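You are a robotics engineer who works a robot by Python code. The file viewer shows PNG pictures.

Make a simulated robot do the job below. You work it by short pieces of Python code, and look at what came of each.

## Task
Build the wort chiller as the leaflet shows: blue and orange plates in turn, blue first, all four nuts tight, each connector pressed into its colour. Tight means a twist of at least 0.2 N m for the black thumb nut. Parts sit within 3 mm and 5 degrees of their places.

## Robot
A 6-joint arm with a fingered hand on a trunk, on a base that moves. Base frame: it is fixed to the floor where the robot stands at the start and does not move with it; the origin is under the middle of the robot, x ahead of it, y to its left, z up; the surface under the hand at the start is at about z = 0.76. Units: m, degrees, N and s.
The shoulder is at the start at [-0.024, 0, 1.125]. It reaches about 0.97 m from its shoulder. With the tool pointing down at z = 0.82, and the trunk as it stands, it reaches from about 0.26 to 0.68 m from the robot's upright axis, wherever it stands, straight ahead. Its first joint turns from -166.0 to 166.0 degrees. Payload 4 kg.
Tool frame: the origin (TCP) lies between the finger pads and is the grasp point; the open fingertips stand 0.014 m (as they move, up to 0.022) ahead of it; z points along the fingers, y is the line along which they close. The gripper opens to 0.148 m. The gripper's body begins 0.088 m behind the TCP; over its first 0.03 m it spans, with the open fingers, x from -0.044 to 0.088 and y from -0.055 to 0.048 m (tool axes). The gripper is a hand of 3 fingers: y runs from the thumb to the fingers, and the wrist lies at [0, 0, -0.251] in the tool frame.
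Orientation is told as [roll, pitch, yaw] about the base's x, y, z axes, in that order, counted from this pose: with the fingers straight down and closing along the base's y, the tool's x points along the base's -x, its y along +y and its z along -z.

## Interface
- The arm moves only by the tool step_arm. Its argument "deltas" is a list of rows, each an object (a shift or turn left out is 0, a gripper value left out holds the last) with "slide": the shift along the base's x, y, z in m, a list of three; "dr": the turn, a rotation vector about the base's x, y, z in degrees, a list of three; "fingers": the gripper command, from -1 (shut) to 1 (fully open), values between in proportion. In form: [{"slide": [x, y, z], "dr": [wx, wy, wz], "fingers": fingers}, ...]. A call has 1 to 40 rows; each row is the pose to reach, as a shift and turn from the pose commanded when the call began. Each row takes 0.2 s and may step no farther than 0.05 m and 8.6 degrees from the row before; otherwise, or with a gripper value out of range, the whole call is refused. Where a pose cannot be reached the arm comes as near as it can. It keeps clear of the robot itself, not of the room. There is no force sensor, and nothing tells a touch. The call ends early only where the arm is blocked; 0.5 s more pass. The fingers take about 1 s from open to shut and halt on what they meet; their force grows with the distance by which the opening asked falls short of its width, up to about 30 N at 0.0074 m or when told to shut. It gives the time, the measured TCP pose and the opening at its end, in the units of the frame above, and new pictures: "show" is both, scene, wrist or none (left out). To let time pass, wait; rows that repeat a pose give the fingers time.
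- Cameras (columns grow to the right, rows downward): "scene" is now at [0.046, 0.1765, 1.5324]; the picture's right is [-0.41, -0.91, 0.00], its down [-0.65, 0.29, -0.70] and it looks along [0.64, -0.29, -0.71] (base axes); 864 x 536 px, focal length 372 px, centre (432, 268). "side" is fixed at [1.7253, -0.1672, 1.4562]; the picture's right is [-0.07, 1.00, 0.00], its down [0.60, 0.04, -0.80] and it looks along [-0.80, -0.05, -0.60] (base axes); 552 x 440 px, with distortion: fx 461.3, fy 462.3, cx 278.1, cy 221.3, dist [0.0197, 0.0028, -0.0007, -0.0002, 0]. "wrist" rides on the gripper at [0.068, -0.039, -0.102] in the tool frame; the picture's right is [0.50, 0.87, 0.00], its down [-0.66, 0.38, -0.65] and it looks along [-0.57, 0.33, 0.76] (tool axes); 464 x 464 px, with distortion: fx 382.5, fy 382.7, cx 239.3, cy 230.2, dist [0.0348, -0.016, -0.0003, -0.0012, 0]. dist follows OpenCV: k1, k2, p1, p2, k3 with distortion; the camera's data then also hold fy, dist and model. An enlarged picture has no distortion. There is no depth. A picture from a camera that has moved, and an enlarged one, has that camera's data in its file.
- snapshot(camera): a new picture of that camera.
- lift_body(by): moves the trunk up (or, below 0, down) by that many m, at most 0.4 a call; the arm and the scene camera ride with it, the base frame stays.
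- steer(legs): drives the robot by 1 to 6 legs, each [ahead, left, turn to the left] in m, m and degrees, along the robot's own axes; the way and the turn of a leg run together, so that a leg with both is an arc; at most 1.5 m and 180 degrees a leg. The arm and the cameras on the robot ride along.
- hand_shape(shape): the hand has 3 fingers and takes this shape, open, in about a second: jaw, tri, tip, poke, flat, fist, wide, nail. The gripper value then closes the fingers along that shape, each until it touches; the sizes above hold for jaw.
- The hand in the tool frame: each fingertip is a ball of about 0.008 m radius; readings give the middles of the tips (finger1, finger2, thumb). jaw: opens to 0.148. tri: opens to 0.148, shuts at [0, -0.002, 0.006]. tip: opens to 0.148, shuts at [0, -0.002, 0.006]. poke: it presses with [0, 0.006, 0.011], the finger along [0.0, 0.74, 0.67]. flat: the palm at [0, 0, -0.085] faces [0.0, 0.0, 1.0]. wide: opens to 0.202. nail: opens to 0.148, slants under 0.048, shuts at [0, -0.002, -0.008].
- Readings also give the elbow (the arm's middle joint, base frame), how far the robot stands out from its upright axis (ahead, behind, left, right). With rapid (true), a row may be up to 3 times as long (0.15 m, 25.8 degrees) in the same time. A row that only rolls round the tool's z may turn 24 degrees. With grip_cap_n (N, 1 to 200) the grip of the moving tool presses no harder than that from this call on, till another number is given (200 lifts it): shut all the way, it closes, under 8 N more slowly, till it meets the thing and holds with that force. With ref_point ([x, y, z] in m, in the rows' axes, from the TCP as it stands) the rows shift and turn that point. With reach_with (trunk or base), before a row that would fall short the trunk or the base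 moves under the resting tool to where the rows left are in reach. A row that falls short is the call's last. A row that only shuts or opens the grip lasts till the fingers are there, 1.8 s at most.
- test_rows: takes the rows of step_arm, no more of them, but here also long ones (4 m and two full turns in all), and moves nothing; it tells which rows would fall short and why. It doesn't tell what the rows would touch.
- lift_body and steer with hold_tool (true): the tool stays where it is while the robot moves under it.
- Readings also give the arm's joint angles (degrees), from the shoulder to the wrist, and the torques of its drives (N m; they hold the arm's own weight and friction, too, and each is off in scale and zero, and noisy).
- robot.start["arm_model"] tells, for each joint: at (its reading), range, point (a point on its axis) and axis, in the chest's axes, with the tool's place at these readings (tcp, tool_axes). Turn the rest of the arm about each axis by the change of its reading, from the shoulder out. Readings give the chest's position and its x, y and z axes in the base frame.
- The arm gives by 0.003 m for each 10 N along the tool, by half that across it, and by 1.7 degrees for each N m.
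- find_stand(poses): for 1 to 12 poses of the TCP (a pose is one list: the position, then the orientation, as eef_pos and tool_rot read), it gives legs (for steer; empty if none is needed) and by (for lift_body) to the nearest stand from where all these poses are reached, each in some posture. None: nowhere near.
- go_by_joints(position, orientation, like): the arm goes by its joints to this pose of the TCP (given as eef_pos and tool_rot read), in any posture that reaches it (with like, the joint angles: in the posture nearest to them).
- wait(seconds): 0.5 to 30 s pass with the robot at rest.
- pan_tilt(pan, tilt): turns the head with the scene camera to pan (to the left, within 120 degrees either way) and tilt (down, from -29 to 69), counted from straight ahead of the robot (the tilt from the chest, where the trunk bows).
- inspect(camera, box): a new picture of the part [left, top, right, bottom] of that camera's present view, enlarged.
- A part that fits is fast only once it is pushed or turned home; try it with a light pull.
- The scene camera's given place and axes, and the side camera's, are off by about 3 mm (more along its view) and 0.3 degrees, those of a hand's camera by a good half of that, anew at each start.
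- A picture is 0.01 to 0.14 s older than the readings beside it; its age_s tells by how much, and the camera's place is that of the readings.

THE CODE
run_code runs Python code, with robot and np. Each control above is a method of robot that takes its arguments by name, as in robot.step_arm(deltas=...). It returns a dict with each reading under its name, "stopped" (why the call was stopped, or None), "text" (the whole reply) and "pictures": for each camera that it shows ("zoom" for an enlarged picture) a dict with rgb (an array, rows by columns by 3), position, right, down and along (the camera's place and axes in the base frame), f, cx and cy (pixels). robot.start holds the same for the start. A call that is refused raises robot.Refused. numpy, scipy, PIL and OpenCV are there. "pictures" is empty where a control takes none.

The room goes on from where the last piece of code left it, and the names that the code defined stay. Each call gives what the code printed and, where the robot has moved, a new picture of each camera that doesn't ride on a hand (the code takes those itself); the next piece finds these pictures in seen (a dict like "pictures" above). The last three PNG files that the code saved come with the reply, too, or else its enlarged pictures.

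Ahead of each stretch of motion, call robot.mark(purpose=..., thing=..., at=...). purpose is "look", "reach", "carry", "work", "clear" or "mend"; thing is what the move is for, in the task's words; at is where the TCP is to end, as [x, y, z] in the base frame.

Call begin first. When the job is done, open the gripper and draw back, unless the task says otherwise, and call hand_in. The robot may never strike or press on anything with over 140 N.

Request:
begin()

```text
The code runs in /workdir/runs/start0.
time: 0.0
eef_pos: [0.387, -0.1035, 1.043]
tool_rot: [0.1, 0.1, 0.0]
finger_gap: 0.1479
shape: jaw
fingertips: [[0.0714, 0.0414, 0.0056], [-0.0704, 0.041, 0.0064], [0.0003, -0.0813, 0.0062]]
joint angles: [15.0, 7.0, 0.0, 114.1, 2.5, 51.6, -106.4]
joint torques: [0.54, -13.86, 0.34, -5.77, -0.01, -0.04, 0.07]
elbow: [0.1026, -0.0218, 1.4806]
trunk travel left (down, up): [-0.275, 0.042]
robot x, y, heading: [0.0009, 0.0008, 0.1]
stands out: [0.469, 0.278, 0.358, 0.26]
chest position: [-0.0534, -0.0003, 1.129]
chest axes: [[0.9912, 0.0, -0.1322], [0.0, 1.0, 0.0], [0.1322, 0.0, 0.9912]]
head pan, tilt: [-24.4, 45.4]
at 0 s; pictures: scene, side
```

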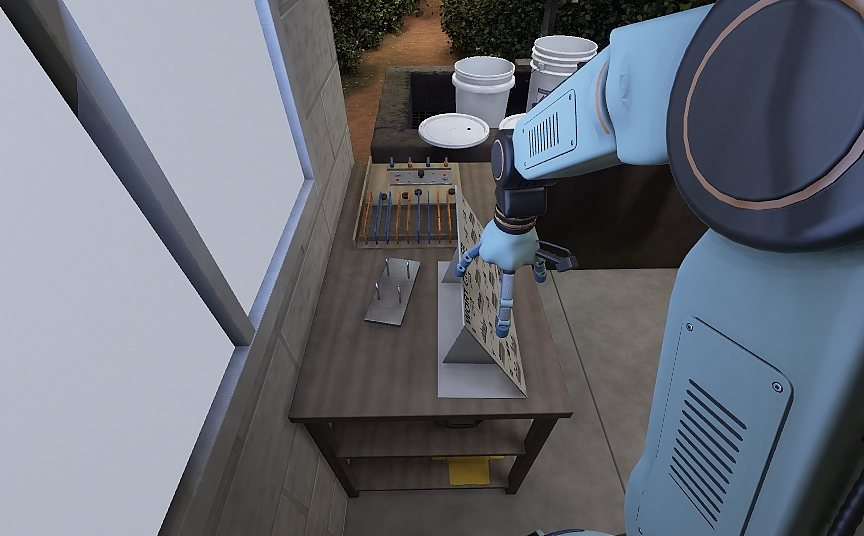

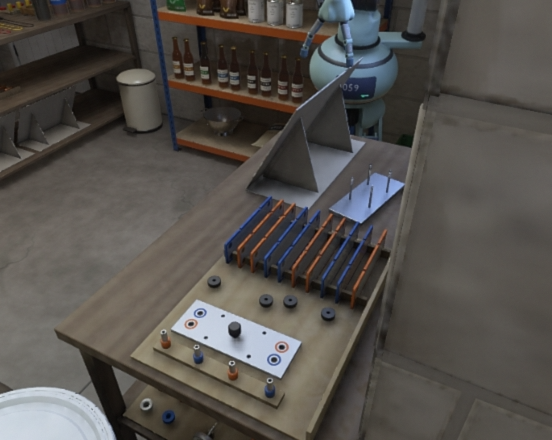

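```python
import json
print({k:v for k,v in robot.start.items() if k not in ('pictures',)})
from PIL import Image
def sv(p,name):
    Image.fromarray(p['rgb']).save(name)
z=robot.inspect(camera='scene',box=[420,170,560,410]); sv(z['pictures']['zoom'],'a.png')
z=robot.inspect(camera='scene',box=[345,140,475,260]); sv(z['pictures']['zoom'],'b.png')
z=robot.inspect(camera='side',box=[130,170,410,420]); sv(z['pictures']['zoom'],'c.png')
print(z['pictures']['zoom']['rgb'].shape, z['pictures']['zoom'].keys())
```

```text
{'stopped': None, 'text': 'time: 0.0\neef_pos: [0.387, -0.1035, 1.043]\ntool_rot: [0.1, 0.1, 0.0]\nfinger_gap: 0.1479\nshape: jaw\nfingertips: [[0.0714, 0.0414, 0.0056], [-0.0704, 0.041, 0.0064], [0.0003, -0.0813, 0.0062]]\njoint angles: [15.0, 7.0, 0.0, 114.1, 2.5, 51.6, -106.4]\njoint torques: [0.54, -13.86, 0.34, -5.77, -0.01, -0.04, 0.07]\nelbow: [0.1026, -0.0218, 1.4806]\ntrunk travel left (down, up): [-0.275, 0.042]\nrobot x, y, heading: [0.0009, 0.0008, 0.1]\nstands out: [0.469, 0.278, 0.358, 0.26]\nchest position: [-0.0534, -0.0003, 1.129]\nchest axes: [[0.9912, 0.0, -0.1322], [0.0, 1.0, 0.0], [0.1322, 0.0, 0.9912]]\nhead pan, tilt: [-24.4, 45.4]', 'time': 0.0, 'eef_pos': [0.387, -0.1035, 1.043], 'tool_rot': [0.1, 0.1, 0.0], 'finger_gap': 0.1479, 'shape': 'jaw', 'fingertips': [[0.0714, 0.0414, 0.0056], [-0.0704, 0.041, 0.0064], [0.0003, -0.0813, 0.0062]], 'joint angles': [15.0, 7.0, 0.0, 114.1, 2.5, 51.6, -106.4], 'joint torques': [0.54, -13.86, 0.34, -5.77, -0.01, -0.04, 0.07], 'elbow': [0.1026, -0.0218, 1.4806], 'trunk travel left (down, up)': [-0.275, 0.042], 'robot x, y, heading': [0.0009, 0.0008, 0.1], 'stands out': [0.469, 0.278, 0.358, 0.26], 'chest position': [-0.0534, -0.0003, 1.129], 'chest axes': [[0.9912, 0.0, -0.1322], [0.0, 1.0, 0.0], [0.1322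, 0.0, 0.9912]], 'head pan, tilt': [-24.4, 45.4], 'arm_model': {'at': [15.0, 6.96, 0.0, 114.1, 2.5, 51.62, -106.42], 'range': [[-164.0, 164.0], [-84.0, 118.0], [0.0, 0.0], [2.0, 147.0], [-164.0, 164.0], [-115.0, 115.0], [-172.0, 172.0]], 'point': [[0.03, 0.0, -0.1675], [0.03, 0.0, 0.0], [0.0432, -0.0035, 0.1115], [0.1103, -0.0215, 0.367], [0.2208, -0.0511, 0.3425], [0.4152, -0.1032, 0.2213], [0.4245, -0.1032, 0.1519]], 'axis': [[0.0, 0.0, -1.0], [0.2587, 0.9659, 0.0], [0.0, 0.0, 0.0], [0.2587, 0.9659, 0.0], [0.8274, -0.2217, -0.5159], [0.2802, 0.9592, 0.0374], [0.1323, -0.0001, -0.9912]], 'slides': [False, False, False, False, False, False, False], 'tcp': [0.4484, -0.1032, -0.0272], 'tool_axes': [[-0.9912, 0.0, -0.1323], [0.0, 1.0, 0.0], [0.1323, -0.0001, -0.9912]]}}
(443, 552, 3) dict_keys(['position', 'right', 'down', 'along', 'f', 'cx', 'cy', 'age_s', 'rgb'])
at 0 s; pictures: a.png, b.png, c.png
```

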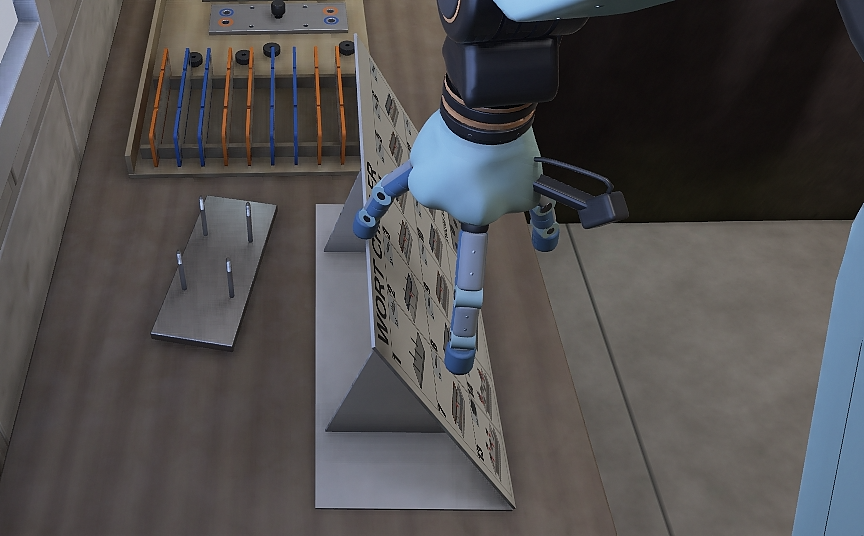

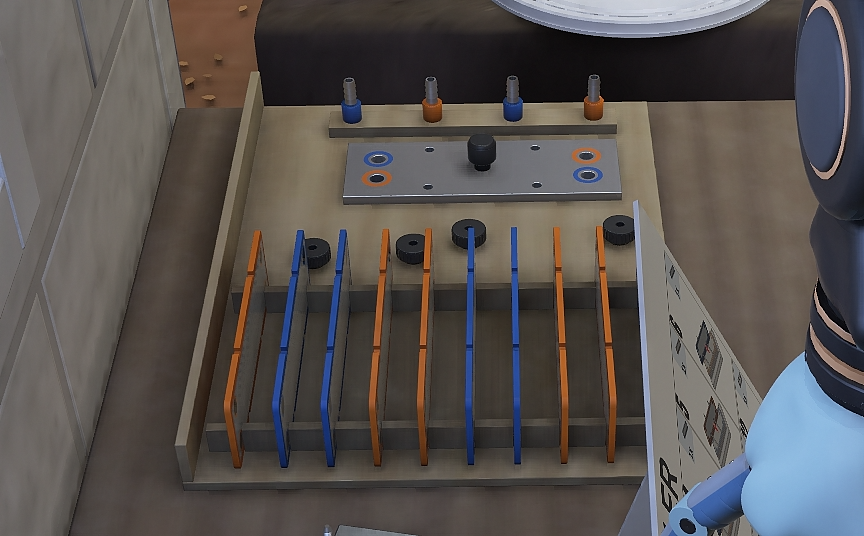

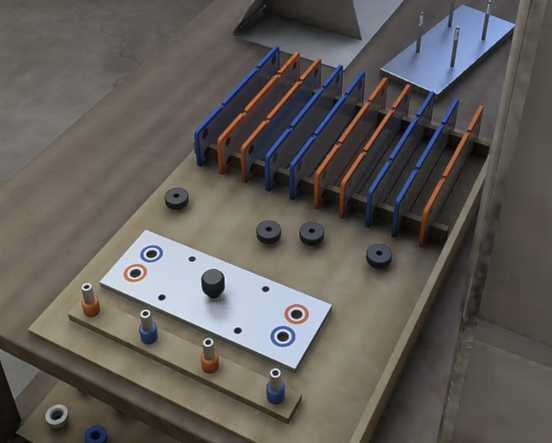

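```python
import cv2
def ray(p,u,v):
    f=p['f']; fy=p.get('fy',f)
    if 'dist' in p and p['dist'] is not None and np.any(np.array(p['dist'])!=0):
        K=np.array([[f,0,p['cx']],[0,fy,p['cy']],[0,0,1.]])
        x,y=cv2.undistortPoints(np.array([[[u,v]]],float),K,np.array(p['dist'],float))[0,0]
    else:
        x=(u-p['cx'])/f; y=(v-p['cy'])/fy
    d=np.array(p['right'])*x+np.array(p['down'])*y+np.array(p['along'])
    return np.array(p['position'],float), d/np.linalg.norm(d)
def onz(p,u,v,z):
    o,d=ray(p,u,v); return o+d*(z-o[2])/d[2]
def proj(p,X):
    X=np.atleast_2d(np.array(X,float))-np.array(p['position'])
    R=np.array([p['right'],p['down'],p['along']],float)
    Y=X@R.T
    f=p['f']; fy=p.get('fy',f)
    K=np.array([[f,0,p['cx']],[0,fy,p['cy']],[0,0,1.]])
    d=np.array(p['dist'],float) if p.get('dist') is not None else np.zeros(5)
    uv,_=cv2.projectPoints(Y,np.zeros(3),np.zeros(3),K,d)
    return uv[:,0,:]
def tri(rays):
    A=np.zeros((3,3)); b=np.zeros(3)
    for o,d in rays:
        M=np.eye(3)-np.outer(d,d); A+=M; b+=M@o
    X=np.linalg.solve(A,b)
    return X,[float(np.linalg.norm(np.cross(X-o,d))) for o,d in rays]
np.set_printoptions(precision=4,suppress=True,linewidth=160)
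S=robot.snapshot(camera='scene')['pictures']['scene']
D=robot.snapshot(camera='side')['pictures']['side']
W=robot.snapshot(camera='wrist')['pictures']['wrist']
for p in (S,D,W): print({k:v for k,v in p.items() if k!='rgb'})
for n,uv in dict(tnl=(289,418),tnr=(573,412),tfl=(352,164),trayl=(353,247),lf1=(438,397),lf2=(526,397),lf3=(438,262),b1=(364,320),b2=(401,325),b3=(421,261),b4=(387,258)).items():
    print(n,onz(S,*uv,0.76))
for n,uv in dict(tc=(56,331),tr1=(131,355),lf=(247,192),lf2=(310,210),lf3=(365,142),b=(329,210),b2=(360,223),b3=(405,183)).items():
    print(n,onz(D,*uv,0.76))
sv(W,'a.png')
```

```text
{'position': array([0.046 , 0.1765, 1.5324]), 'right': array([-0.4124, -0.911 ,  0.    ]), 'down': array([-0.6487,  0.2937, -0.7021]), 'along': array([ 0.6396, -0.2895, -0.7121]), 'f': 372.1, 'cx': 432.0, 'cy': 268.0, 'age_s': 0.042}
{'position': array([ 1.7253, -0.1672,  1.4562]), 'right': array([-0.0687,  0.9976,  0.    ]), 'down': array([ 0.6012,  0.0414, -0.798 ]), 'along': array([-0.7961, -0.0548, -0.6026]), 'f': 461.3, 'cx': 278.1, 'cy': 221.3, 'fy': 462.3, 'dist': array([ 0.0197,  0.0028, -0.0007, -0.0002,  0.    ]), 'model': 'radial', 'age_s': 0.038}
{'position': array([ 0.319 , -0.1421,  1.1445]), 'right': array([-0.4997,  0.8662,  0.0004]), 'down': array([0.6556, 0.3778, 0.6539]), 'along': array([ 0.5662,  0.327 , -0.7566]), 'f': 382.5, 'cx': 239.3, 'cy': 230.2, 'fy': 382.7, 'dist': array([ 0.0348, -0.016 , -0.0003, -0.0012,  0.    ]), 'model': 'radial', 'age_s': 0.023}
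tnl [0.4625 0.3154 0.76  ]
tnr [ 0.2284 -0.2326  0.76  ]
tfl [ 1.4079 -0.0866  0.76  ]
trayl [0.9233 0.0471 0.76  ]
lf1 [0.3759 0.0129 0.76  ]
lf2 [ 0.297  -0.1613  0.76  ]
lf3 [ 0.7552 -0.164   0.76  ]
b1 [0.6412 0.0984 0.76  ]
b2 [0.5875 0.0176 0.76  ]
b3 [ 0.7798 -0.1198  0.76  ]
b4 [ 0.8336 -0.0321  0.76  ]
tc [ 1.1785 -0.6271  0.76  ]
tr1 [ 1.2229 -0.4681  0.76  ]
lf [ 0.6791 -0.3244  0.76  ]
lf2 [ 0.7516 -0.1515  0.76  ]
lf3 [0.3627 0.0207 0.76  ]
b [ 0.7482 -0.1024  0.76  ]
b2 [ 0.7986 -0.0265  0.76  ]
b3 [0.6036 0.1127 0.76  ]
at 0 s; pictures: a.png
```

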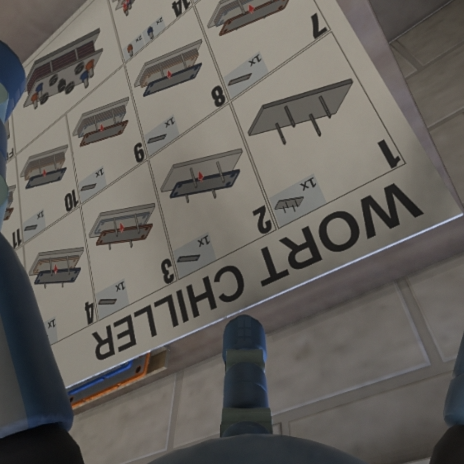

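```python
def zoom(cam,box):
    return robot.inspect(camera=cam,box=[int(b) for b in box])['pictures']['zoom']
def rot(p,name,ang=180):
    Image.fromarray(p['rgb']).rotate(ang,resample=Image.BICUBIC,expand=True).save(name)
def mos(ps,name,cols=2,ang=0):
    ims=[Image.fromarray(p['rgb'] if isinstance(p,dict) else p).rotate(ang,resample=Image.BICUBIC) for p in ps]
    w=max(i.width for i in ims); h=max(i.height for i in ims)
    rows=(len(ims)+cols-1)//cols
    M=Image.new('RGB',(w*cols,h*rows))
    for k,i in enumerate(ims): M.paste(i,((k%cols)*w,(k//cols)*h))
    M.save(name)
mos([zoom('wrist',b) for b in ([235,70,385,220],[140,125,280,265],[70,175,200,305],[0,200,130,330])],'a.png',ang=180)
mos([zoom('wrist',b) for b in ([190,0,330,140],[110,20,240,150],[55,75,185,205],[0,110,130,240])],'b.png',ang=180)
mos([zoom('wrist',b) for b in ([10,0,140,130],[90,0,190,100])],'c.png',ang=180)
```

```text
at 0 s; pictures: a.png, b.png, c.png
```

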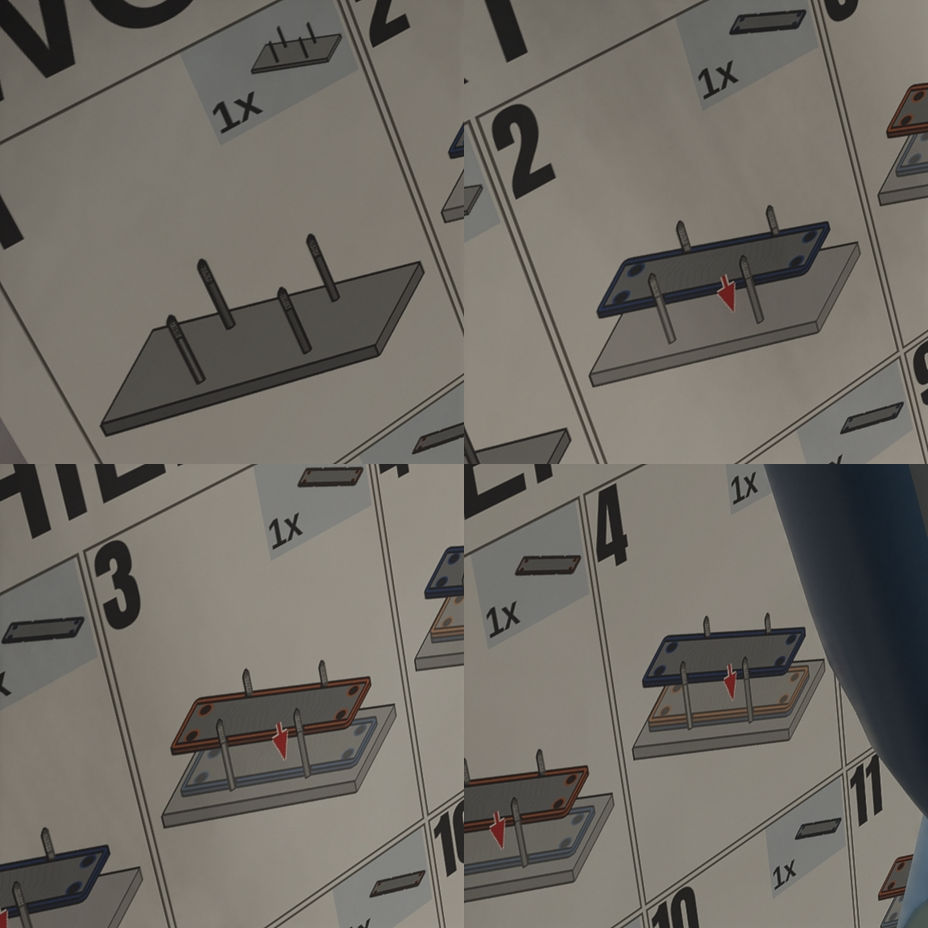

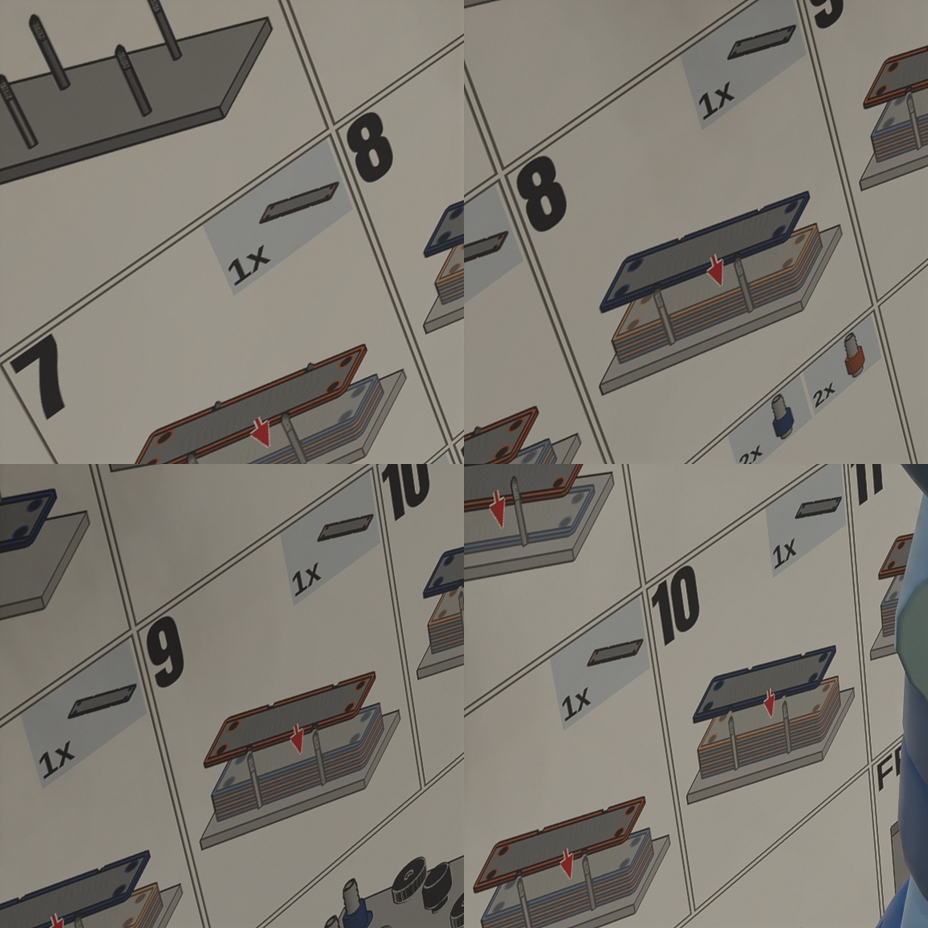

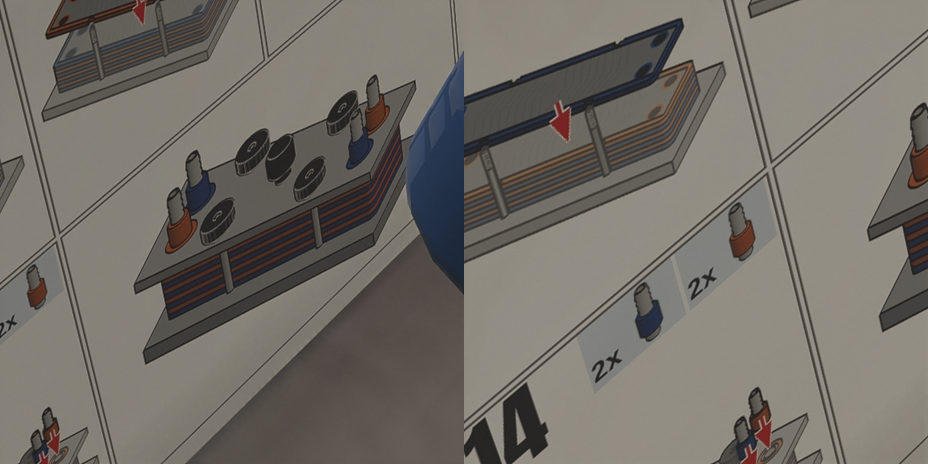

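```python
Z={}
Z['s_base']=zoom('scene',[320,245,464,334])
Z['s_rack']=zoom('scene',[340,170,484,259])
Z['d_base']=zoom('side',[320,155,412,228])
sv(Z['s_base'],'a.png'); sv(Z['s_rack'],'b.png'); 
Image.fromarray(Z['d_base']['rgb']).resize((1104,880),Image.BICUBIC).save('c.png')
for k in Z: print(k,Z[k]['rgb'].shape,Z[k]['f'])
```

```text
s_base (536, 864, 3) 2232.5
s_rack (536, 864, 3) 2232.5
d_base (443, 552, 3) 2772.8
at 0 s; pictures: a.png, b.png, c.png
```

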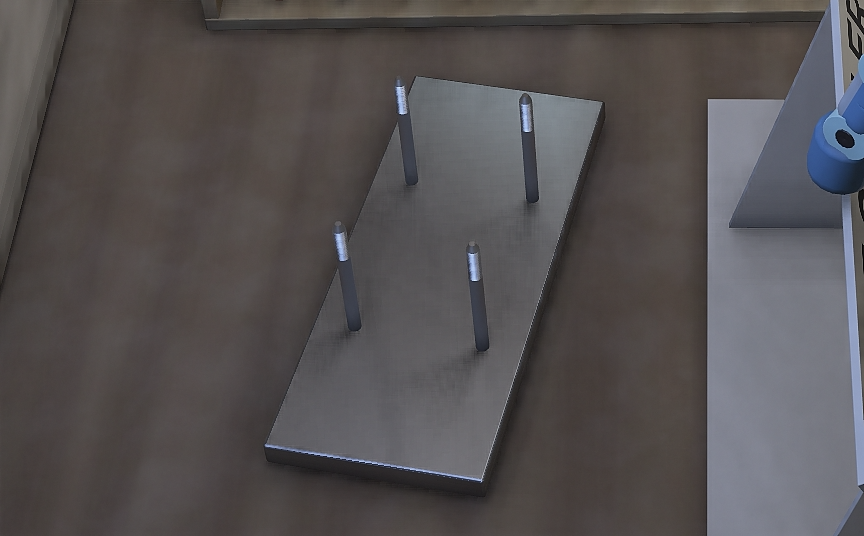

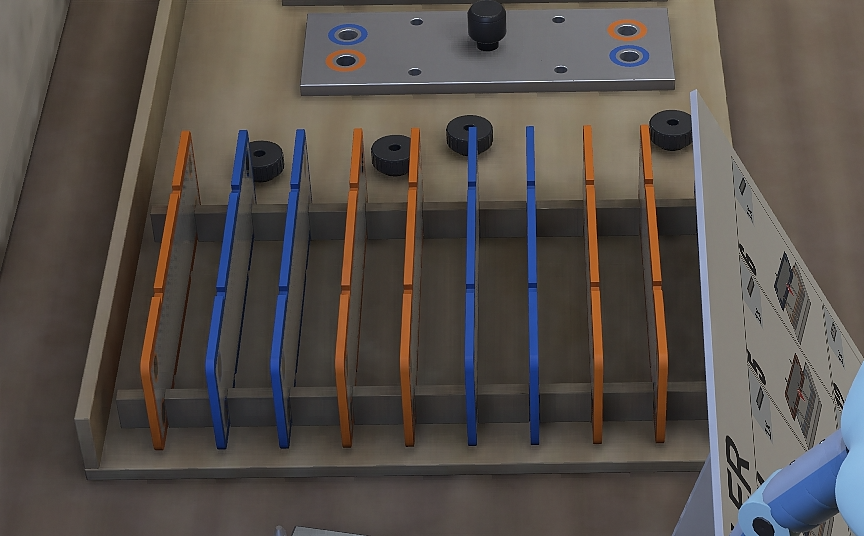

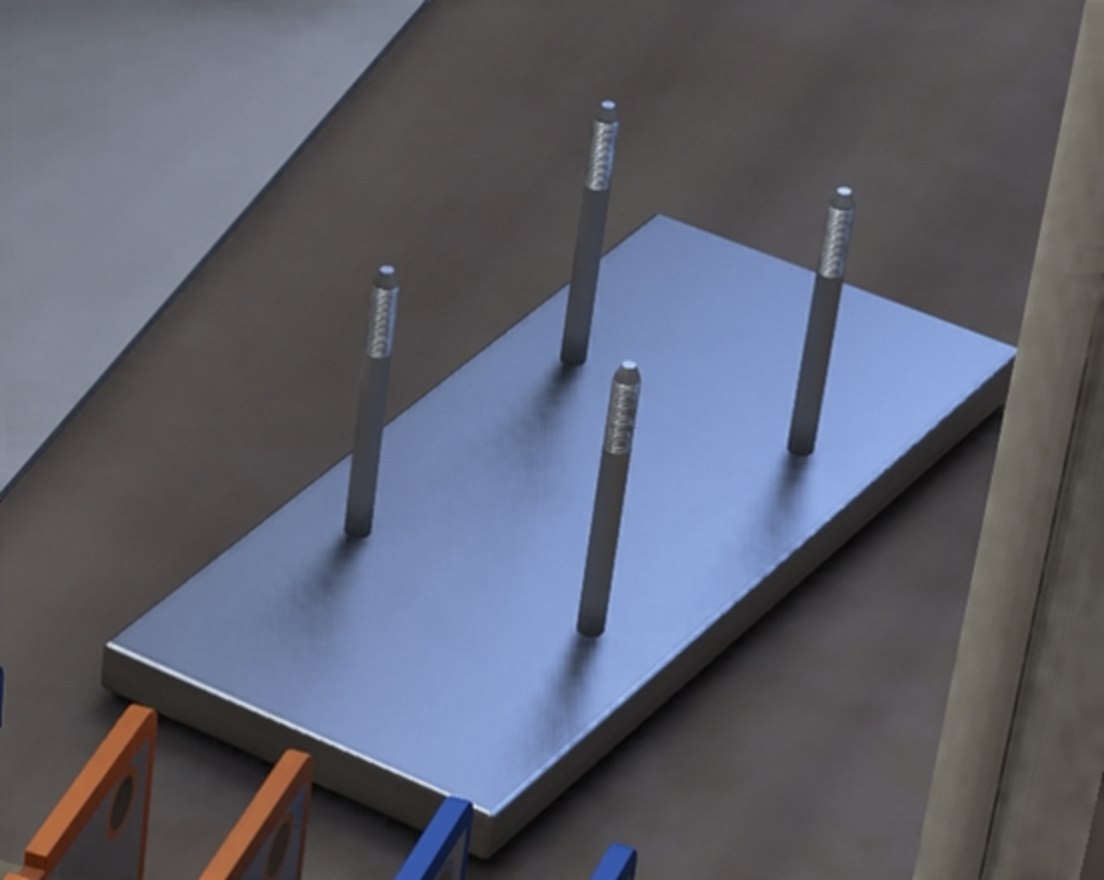

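```python
ang=np.radians(-23.0)
U=np.array([np.cos(ang),np.sin(ang),0]); V=np.array([-np.sin(ang),np.cos(ang),0]); ZZ=np.array([0,0,1.])
def T(X): X=np.array(X); return np.array([X@U,X@V,X[2]])
def Ti(t): return t[0]*U+t[1]*V+t[2]*ZZ
s=Z['s_base']; d=Z['d_base']
pts={'c_far_front':((604,101),(107,643)),'c_far_wall':((416,76),(494,816)),'c_near_front':((483,481),(659,214)),'c_near_wall':((265,445),(1018,349)),
't_ff':((525.5,95),(387,269)),'t_fw':((399.5,78),(629,365)),'t_nf':((472.5,243),(608,104)),'t_nw':((338,223),(844,190)),
'b_ff':((532.5,199),(357,531)),'b_fw':((411.5,181),(591,629)),'b_nf':((482.5,346),(573,359)),'b_nw':((354,326.5),(801,448))}
P={}
for k,(a,b) in pts.items():
    X,e=tri([ray(s,*a),ray(d,b[0]/2,b[1]/2)]); P[k]=X; print(k,X,T(X),np.round(e,4))
for a,b in [('c_far_front','c_far_wall'),('c_far_front','c_near_front'),('t_ff','t_fw'),('t_nf','t_nw'),('t_ff','t_nf'),('t_fw','t_nw'),('b_ff','b_fw'),('b_ff','b_nf'),('t_ff','b_ff')]:
    dd=T(P[a]-P[b]); print(a,b,np.linalg.norm(dd),np.degrees(np.arctan2(dd[1],dd[0])))
Z['d_rackL']=zoom('side',[215,190,307,263+20]); Z['d_rackR']=zoom('side',[305,215,397,310]); Z['d_cover']=zoom('side',[155,285,310,405])
def big(p,name,k=2): Image.fromarray(p['rgb']).resize((p['rgb'].shape[1]*k,p['rgb'].shape[0]*k),Image.BICUBIC).save(name)
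big(Z['d_rackL'],'a.png');big(Z['d_rackR'],'b.png');big(Z['d_cover'],'c.png')
```

```text
c_far_front [ 0.762  -0.1076  0.7766] [0.7435 0.1987 0.7766] [0.0037 0.0037]
c_far_wall [ 0.817  -0.0308  0.776 ] [0.7641 0.2909 0.776 ] [0.004 0.004]
c_near_front [0.5773 0.0259 0.7761] [0.5213 0.2494 0.7761] [0.0038 0.0038]
c_near_wall [0.6324 0.102  0.7762] [0.5423 0.341  0.7762] [0.0034 0.0034]
t_ff [ 0.7167 -0.0524  0.8433] [0.6802 0.2318 0.8433] [0.0035 0.0035]
t_fw [ 0.7507 -0.0053  0.8429] [0.693  0.2884 0.8429] [0.0036 0.0036]
t_nf [0.6443 0.0001 0.8434] [0.593  0.2519 0.8434] [0.0035 0.0035]
t_nw [0.6783 0.0473 0.8433] [0.6059 0.3085 0.8433] [0.0035 0.0035]
b_ff [ 0.7164 -0.0524  0.7765] [0.6799 0.2317 0.7765] [0.0034 0.0034]
b_fw [ 0.7505 -0.0051  0.7766] [0.6928 0.2885 0.7766] [0.0036 0.0036]
b_nf [0.6439 0.0002 0.7768] [0.5926 0.2518 0.7768] [0.0035 0.0035]
b_nw [0.6777 0.0475 0.7767] [0.6053 0.3086 0.7767] [0.0035 0.0035]
c_far_front c_far_wall 0.09452839423285224 -102.59401094747962
c_far_front c_near_front 0.2279033044797168 -12.851881324648671
t_ff t_fw 0.05804394115274305 -102.7833075240522
t_nf t_nw 0.05811112893292578 -102.79222381994009
t_ff t_nf 0.08945908644274297 -12.941583728040762
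t_fw t_nw 0.08945111315553221 -12.985501169941532
b_ff b_fw 0.058308659352334855 -102.83216668368387
b_ff b_nf 0.08953546588241383 -12.972179541998946
t_ff b_ff 0.0668645290060537 24.12584093143333
at 0 s; pictures: a.png, b.png, c.png
```

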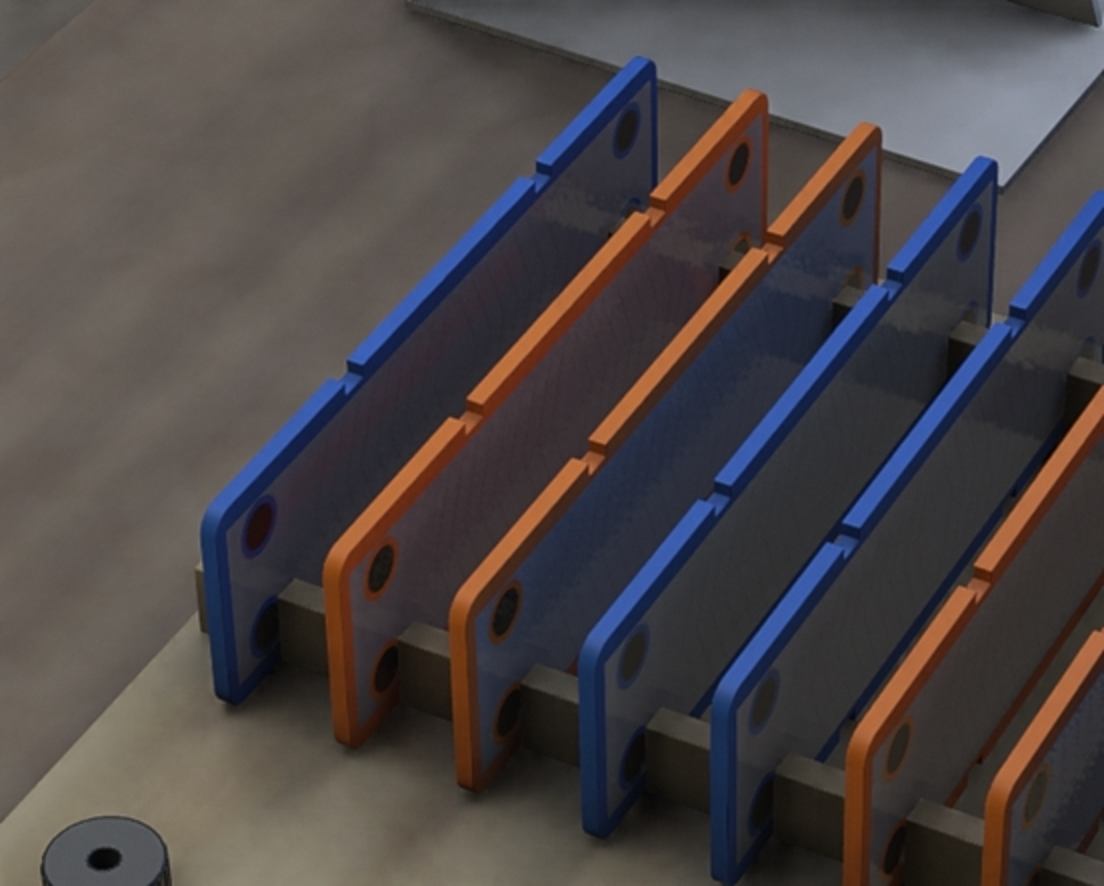

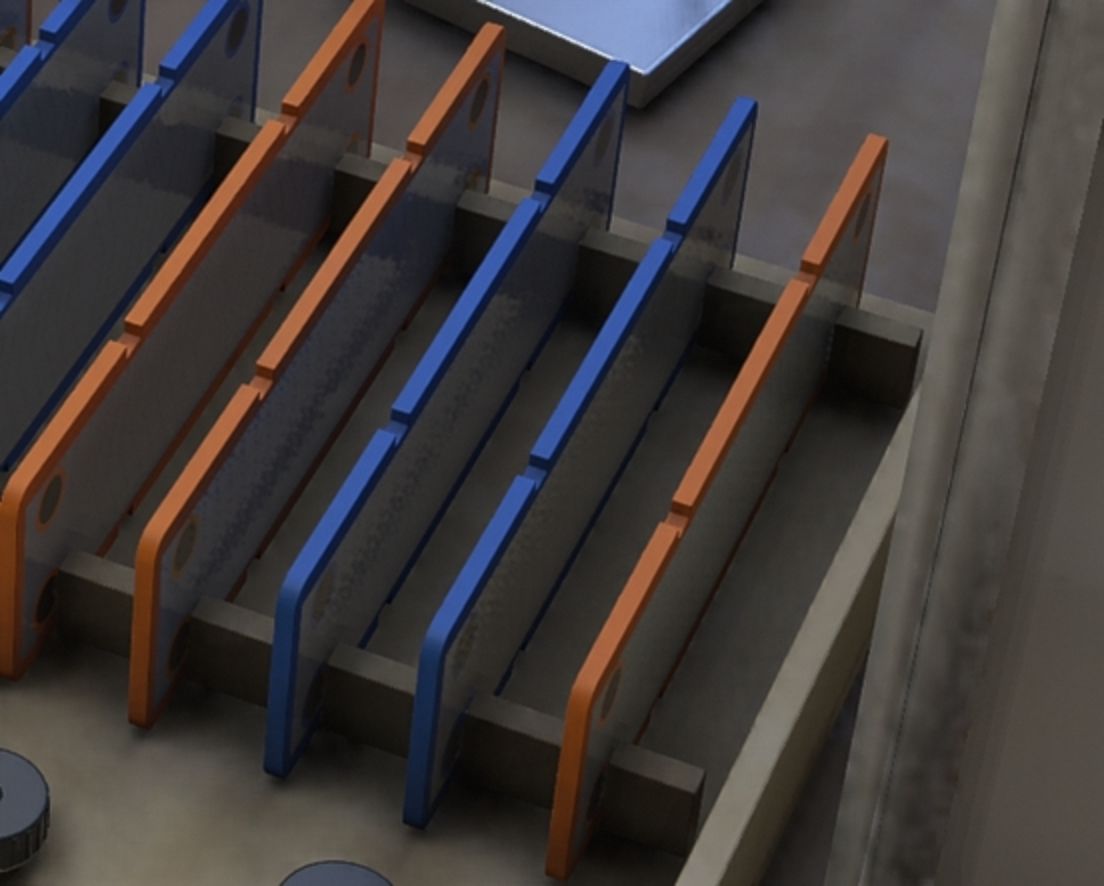

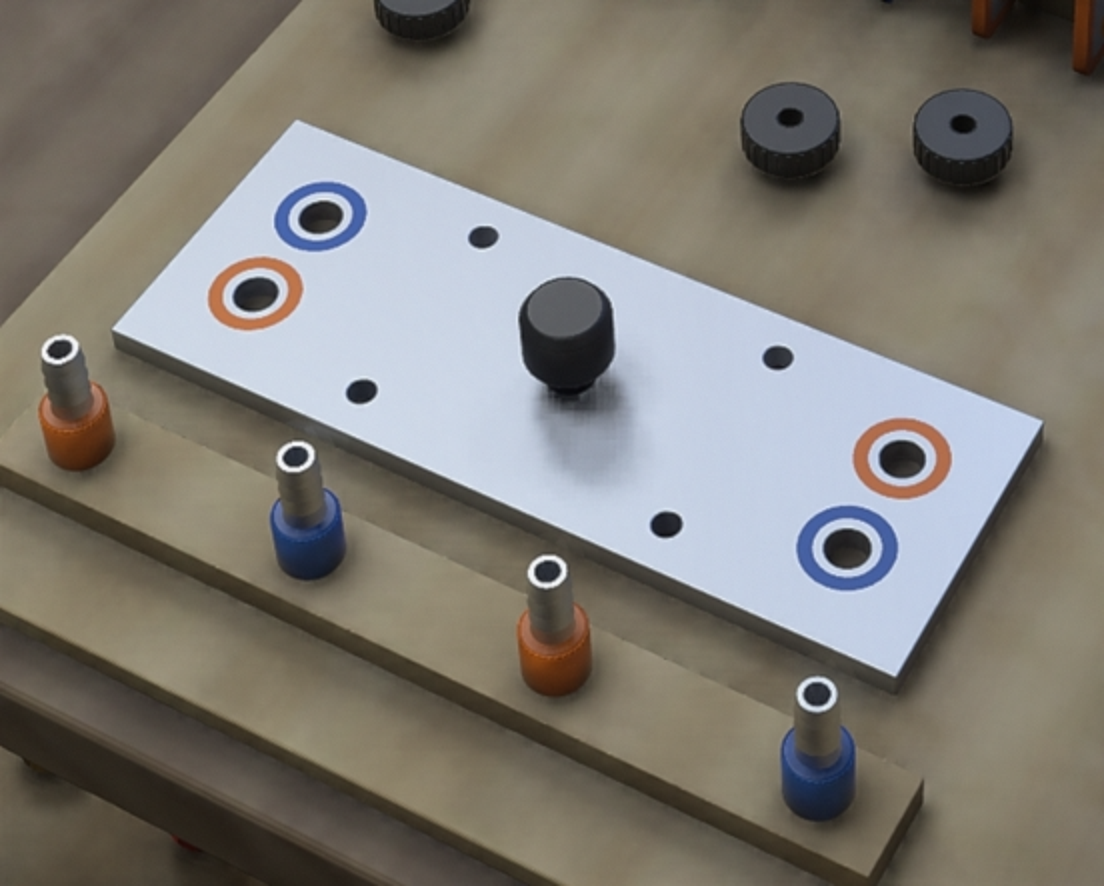

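```python
sr=Z['s_rack']; dR=Z['d_rackR']; dL=Z['d_rackL']
# wall-most orange plate
for k,(a,b) in {'notch_far':((177,191),(678,514)),'notch_near':((158,292),(808,272)),
               'b1_notch_far':((235,190),(537,470)),'b1_notch_near':((221,291),(676,230)),
               'b2_notch_far':((294,188),(399,423)),'b2_notch_near':((283,289),(543,193))}.items():
    X,e=tri([ray(sr,*a),ray(dR,b[0]/2,b[1]/2)]); print(k,T(X),np.round(e,4))
def onv(p,u,v,vv):
    o,d=ray(p,u,v); return o+d*(vv-o@V)/(d@V)
def onu(p,u,v,uu):
    o,d=ray(p,u,v); return o+d*(uu-o@U)/(d@U)
X0=onz(dL,355/2,366/2,0.828); print('front blue notch',T(X0))
vv=T(X0)[1]
for n,uv in dict(n1a=(356,362),n1b=(337,383),n1bot=(355,374),n2a=(546,163),n2b=(525,181),endtop=(208,520),endbot=(226,700),fartop=(645,60),top=(250,470)).items(): print(n,T(onv(dL,uv[0]/2,uv[1]/2,vv)))
print('thick',T(onz(dL,347/2,360/2,0.828)),T(onz(dL,364/2,365/2,0.828)))
# leaflet top
for k,(a,b) in {'lt_far':((457,185),(298,110)),'lt_near':((464,326),(361,59))}.items():
    X,e=tri([ray(S,*a),ray(D,*b)]); print(k,T(X),e)
for n,uv in dict(counter=(560,268),counter2=(675,268),wall=(346,500),leg=(512,493),legl=(352,496)).items(): print(n,T(onz(S,*uv,0)))
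for n,uv in dict(shelf=(178,148),shelf2=(240,160),bin=(145,132),sh3=(0,185),sh4=(125,125)).items(): print(n,T(onz(D,*uv,0)))
mos([zoom('scene',[230,100,430,400]),zoom('side',[280,0,400,120])],'a.png',cols=1)
big(zoom('side',[220,40,400,220]),'b.png')
```

```text
notch_far [0.9753 0.3635 0.8255] [0.0045 0.0045]
notch_near [0.8862 0.3646 0.8265] [0.0044 0.0044]
b1_notch_far [0.9754 0.3321 0.8254] [0.0043 0.0043]
b1_notch_near [0.8855 0.3327 0.8268] [0.0047 0.0047]
b2_notch_far [0.9753 0.3002 0.826 ] [0.0043 0.0043]
b2_notch_near [0.8862 0.3009 0.8267] [0.0046 0.0046]
front blue notch [0.9729 0.0808 0.828 ]
n1a [0.9724 0.0808 0.8288]
n1b [0.981  0.0808 0.8286]
n1bot [0.9732 0.0808 0.8258]
n2a [0.8807 0.0808 0.8275]
n2b [0.8914 0.0808 0.8288]
endtop [1.0366 0.0808 0.829 ]
endbot [1.0359 0.0808 0.7747]
fartop [0.8281 0.0808 0.8265]
top [1.0188 0.0808 0.8303]
thick [0.9718 0.0779 0.828 ] [0.9717 0.0824 0.828 ]
lt_far [0.7503 0.1063 1.0268] [0.005849680392263605, 0.00584968039226336]
lt_near [0.3383 0.1199 1.0225] [0.0014905813611233764, 0.00149058136112337]
counter [ 1.4663 -0.5953  0.    ]
counter2 [ 1.4505 -1.2602  0.    ]
wall [0.3245 0.4803 0.    ]
leg [ 0.3324 -0.1179  0.    ]
legl [0.3366 0.4604 0.    ]
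shelf [-0.4812 -1.3073  0.    ]
shelf2 [-0.5305 -0.8609  0.    ]
bin [-0.5668 -1.6548  0.    ]
sh3 [ 0.3547 -1.9467  0.    ]
sh4 [-0.5891 -1.8553  0.    ]
at 0 s; pictures: a.png, b.png
```

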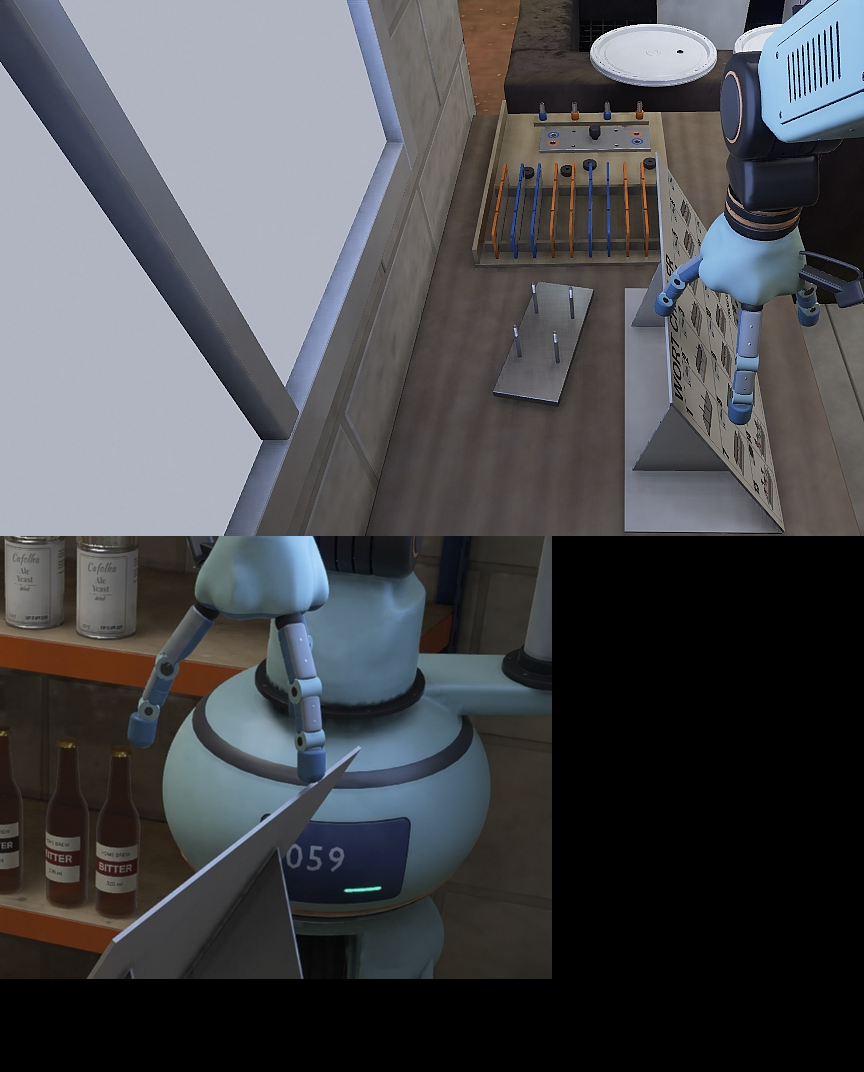

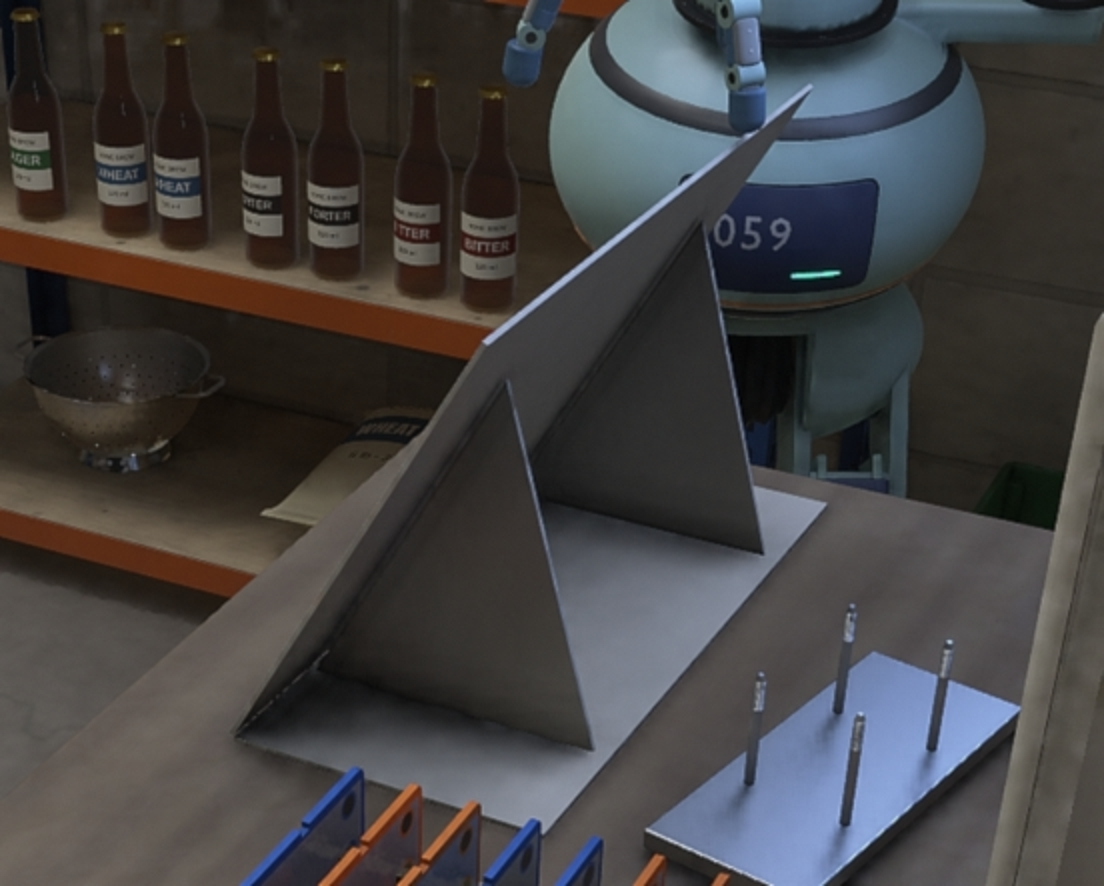

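```python
for x in (0.66,0.70,0.74,0.78,0.82,0.86,0.9,1.0):
    r=robot.find_stand(poses=[[x,0,0.82,0,0,0]]); print(x,{k:v for k,v in r.items() if k not in('pictures','text')})
r=robot.test_rows(deltas=[{'slide':[0.4,0.1,-0.2]}]); print(r)
```

```text
0.66 {'stopped': None, 'legs': [[0.075, 0.075, 0.0]], 'by': 0.0}
0.7 {'stopped': None, 'legs': [[0.075, 0.075, 0.0]], 'by': 0.0}
0.74 {'stopped': None, 'legs': [[0.075, 0.075, 0.0], [0.0, 0.0, 60.0]], 'by': 0.0}
0.78 {'stopped': None, 'legs': None, 'by': None}
0.82 {'stopped': None, 'legs': None, 'by': None}
0.86 {'stopped': None, 'legs': None, 'by': None}
0.9 {'stopped': None, 'legs': None, 'by': None}
1.0 {'stopped': None, 'legs': None, 'by': None}
{'stopped': None, 'text': 'would fall short: row 1 (row 1: the arm is stretched; short by 0.1 m and 0.0 degrees; no clear posture reaches the last pose from here; it does with the base 0.2 m ahead and 0.0 to the left; with reach_with the robot looks for a place from which the rows are in reach)\nfingertips at the last pose, as now bent (base frame): [[0.716, 0.038, 0.837], [0.858, 0.038, 0.837], [0.787, -0.085, 0.837]]', 'would fall short': 'row 1 (row 1: the arm is stretched; short by 0.1 m and 0.0 degrees; no clear posture reaches the last pose from here; it does with the base 0.2 m ahead and 0.0 to the left; with reach_with the robot looks for a place from which the rows are in reach)', 'fingertips at the last pose, as now bent (base frame)': [[0.716, 0.038, 0.837], [0.858, 0.038, 0.837], [0.787, -0.085, 0.837]], 'pictures': {}}
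at 0 s; pictures: scene, side
```

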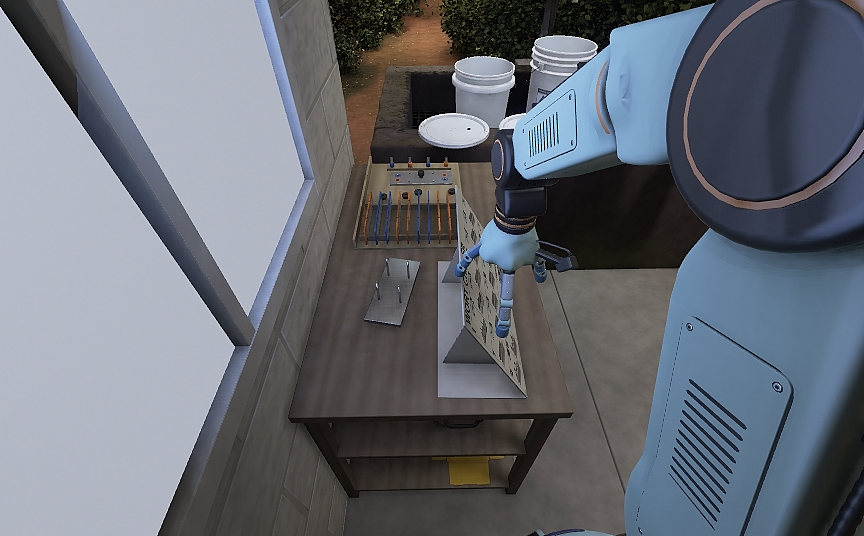

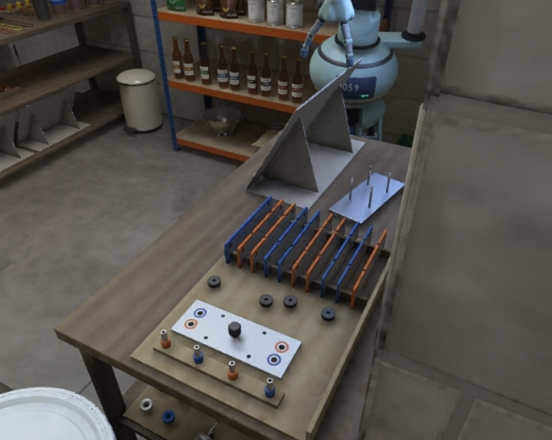

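```python
from scipy.spatial.transform import Rotation as Rot
p0=np.array([0.387,-0.1035,1.043])
for z in (0.80,0.86,0.92):
  for x in (0.68,0.70,0.72,0.74,0.76):
    r=robot.test_rows(deltas=[{'slide':list(np.array([x,0,z])-p0)}]); print(x,z,r['would fall short'] if 'would fall short' in r else r['text'])
for nm,t in dict(plate_far=(0.93,0.364,0.82),plate_near=(0.93,0.08,0.82),plate_mid=(0.93,0.24,0.82),base=(0.643,0.27,0.82),cover=(1.17,0.2,0.8)).items():
    r=robot.find_stand(poses=[list(Ti(t))+[0,0,-23]]); print(nm,r['legs'],r['by'])
```

```text
0.68 0.8 every row is in reach
fingertips at the last pose, as now bent (base frame): [[0.609, 0.041, 0.794], [0.751, 0.041, 0.794], [0.68, -0.082, 0.794]]
0.7 0.8 row 1 (row 1: the arm is stretched; short by 0.004 m and 0.0 degrees; no clear posture reaches the last pose from here; it does with the base 0.1 m ahead and 0.0 to the left; it does with the tool turned by [0.0, -15.0, 0.0] degrees about the base axes; with reach_with the robot looks for a place from which the rows are in reach)
0.72 0.8 row 1 (row 1: the arm is stretched; short by 0.028 m and 0.0 degrees; no clear posture reaches the last pose from here; it does with the base 0.1 m ahead and 0.0 to the left; it does with the tool turned by [21.0, -21.0, 0.0] degrees about the base axes; with reach_with the robot looks for a place from which the rows are in reach)
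0.74 0.8 row 1 (row 1: the arm is stretched; short by 0.051 m and 0.0 degrees; no clear posture reaches the last pose from here; it does with the base 0.1 m ahead and 0.0 to the left; it does with the tool turned by [0.0, -30.0, 0.0] degrees about the base axes; with reach_with the robot looks for a place from which the rows are in reach)
0.76 0.8 row 1 (row 1: the arm is stretched; short by 0.075 m and 0.0 degrees; no clear posture reaches the last pose from here; it does with the base 0.2 m ahead and 0.0 to the left; it does with the tool turned by [0.0, -30.0, 0.0] degrees about the base axes; with reach_with the robot looks for a place from which the rows are in reach)
0.68 0.86 every row is in reach
fingertips at the last pose, as now bent (base frame): [[0.609, 0.041, 0.854], [0.751, 0.041, 0.854], [0.68, -0.082, 0.854]]
0.7 0.86 every row is in reach
fingertips at the last pose, as now bent (base frame): [[0.629, 0.041, 0.854], [0.771, 0.041, 0.854], [0.7, -0.082, 0.854]]
0.72 0.86 row 1 (row 1: the arm is stretched; short by 0.023 m and 0.0 degrees; no clear posture reaches the last pose from here; it does with the base 0.1 m ahead and 0.0 to the left; it does with the tool turned by [21.0, -21.0, 0.0] degrees about the base axes; with reach_with the robot looks for a place from which the rows are in reach)
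0.74 0.86 row 1 (row 1: the arm is stretched; short by 0.046 m and 0.0 degrees; no clear posture reaches the last pose from here; it does with the base 0.1 m ahead and 0.0 to the left; it does with the tool turned by [0.0, -30.0, 0.0] degrees about the base axes; with reach_with the robot looks for a place from which the rows are in reach)
0.76 0.86 row 1 (row 1: the arm is stretched; short by 0.069 m and 0.0 degrees; no clear posture reaches the last pose from here; it does with the base 0.2 m ahead and 0.0 to the left; it does with the tool turned by [0.0, -30.0, 0.0] degrees about the base axes; with reach_with the robot looks for a place from which the rows are in reach)
0.68 0.92 every row is in reach
fingertips at the last pose, as now bent (base frame): [[0.609, 0.041, 0.914], [0.751, 0.041, 0.914], [0.68, -0.082, 0.914]]
0.7 0.92 every row is in reach
fingertips at the last pose, as now bent (base frame): [[0.629, 0.041, 0.914], [0.771, 0.041, 0.914], [0.7, -0.082, 0.914]]
0.72 0.92 row 1 (row 1: the arm is stretched; short by 0.023 m and 0.0 degrees; no clear posture reaches the last pose from here; it does with the base 0.1 m ahead and 0.0 to the left; it does with the tool turned by [21.0, -21.0, 0.0] degrees about the base axes; with reach_with the robot looks for a place from which the rows are in reach)
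0.74 0.92 row 1 (row 1: the arm is stretched; short by 0.046 m and 0.0 degrees; no clear posture reaches the last pose from here; it does with the base 0.1 m ahead and 0.0 to the left; it does with the tool turned by [0.0, -30.0, 0.0] degrees about the base axes; with reach_with the robot looks for a place from which the rows are in reach)
0.76 0.92 row 1 (row 1: the arm is stretched; short by 0.068 m and 0.0 degrees; no clear posture reaches the last pose from here; it does with the base 0.2 m ahead and 0.0 to the left; it does with the tool turned by [0.0, -30.0, 0.0] degrees about the base axes; with reach_with the robot looks for a place from which the rows are in reach)
plate_far None None
plate_near [[0.525, -0.675, 0.0]] 0.0
plate_mid [[0.675, -0.75, 0.0]] 0.0
base [[0.075, 0.075, 0.0]] 0.0
cover [[0.9, -0.825, 0.0]] 0.0
at 0 s; pictures: scene, side
```

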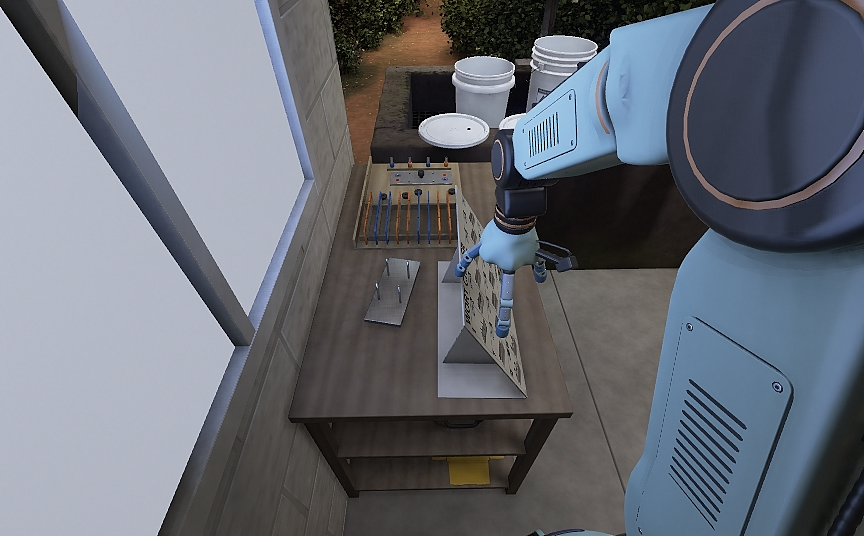

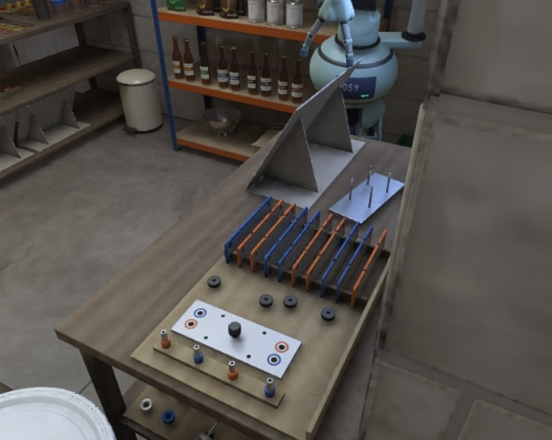

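```python
robot.mark(purpose='look',thing='floor and table front',at=[0.387,-0.1035,1.043])
r=robot.pan_tilt(pan=-20,tilt=69)
S2=r['pictures']['scene']; print(r['text'])
sv(zoom('scene',[300,230,700,536]),'a.png')
```

```text
time: 1.3
eef_pos: [0.387, -0.1035, 1.043]
tool_rot: [0.1, 0.1, 0.0]
finger_gap: 0.1479
shape: jaw
fingertips: [[0.0714, 0.0414, 0.0056], [-0.0704, 0.041, 0.0064], [0.0003, -0.0813, 0.0062]]
joint angles: [15.0, 7.0, 0.0, 114.1, 2.5, 51.6, -106.4]
joint torques: [0.59, -14.1, 0.31, -5.95, -0.07, -0.03, 0.03]
elbow: [0.1026, -0.0218, 1.4806]
trunk travel left (down, up): [-0.275, 0.042]
robot x, y, heading: [0.0009, 0.0008, 0.1]
stands out: [0.469, 0.278, 0.346, 0.26]
chest position: [-0.0534, -0.0003, 1.129]
chest axes: [[0.9912, 0.0, -0.1322], [0.0, 1.0, 0.0], [0.1322, 0.0, 0.9912]]
head pan, tilt: [-20.0, 68.8]
at 1 s; pictures: scene, side, a.png
```

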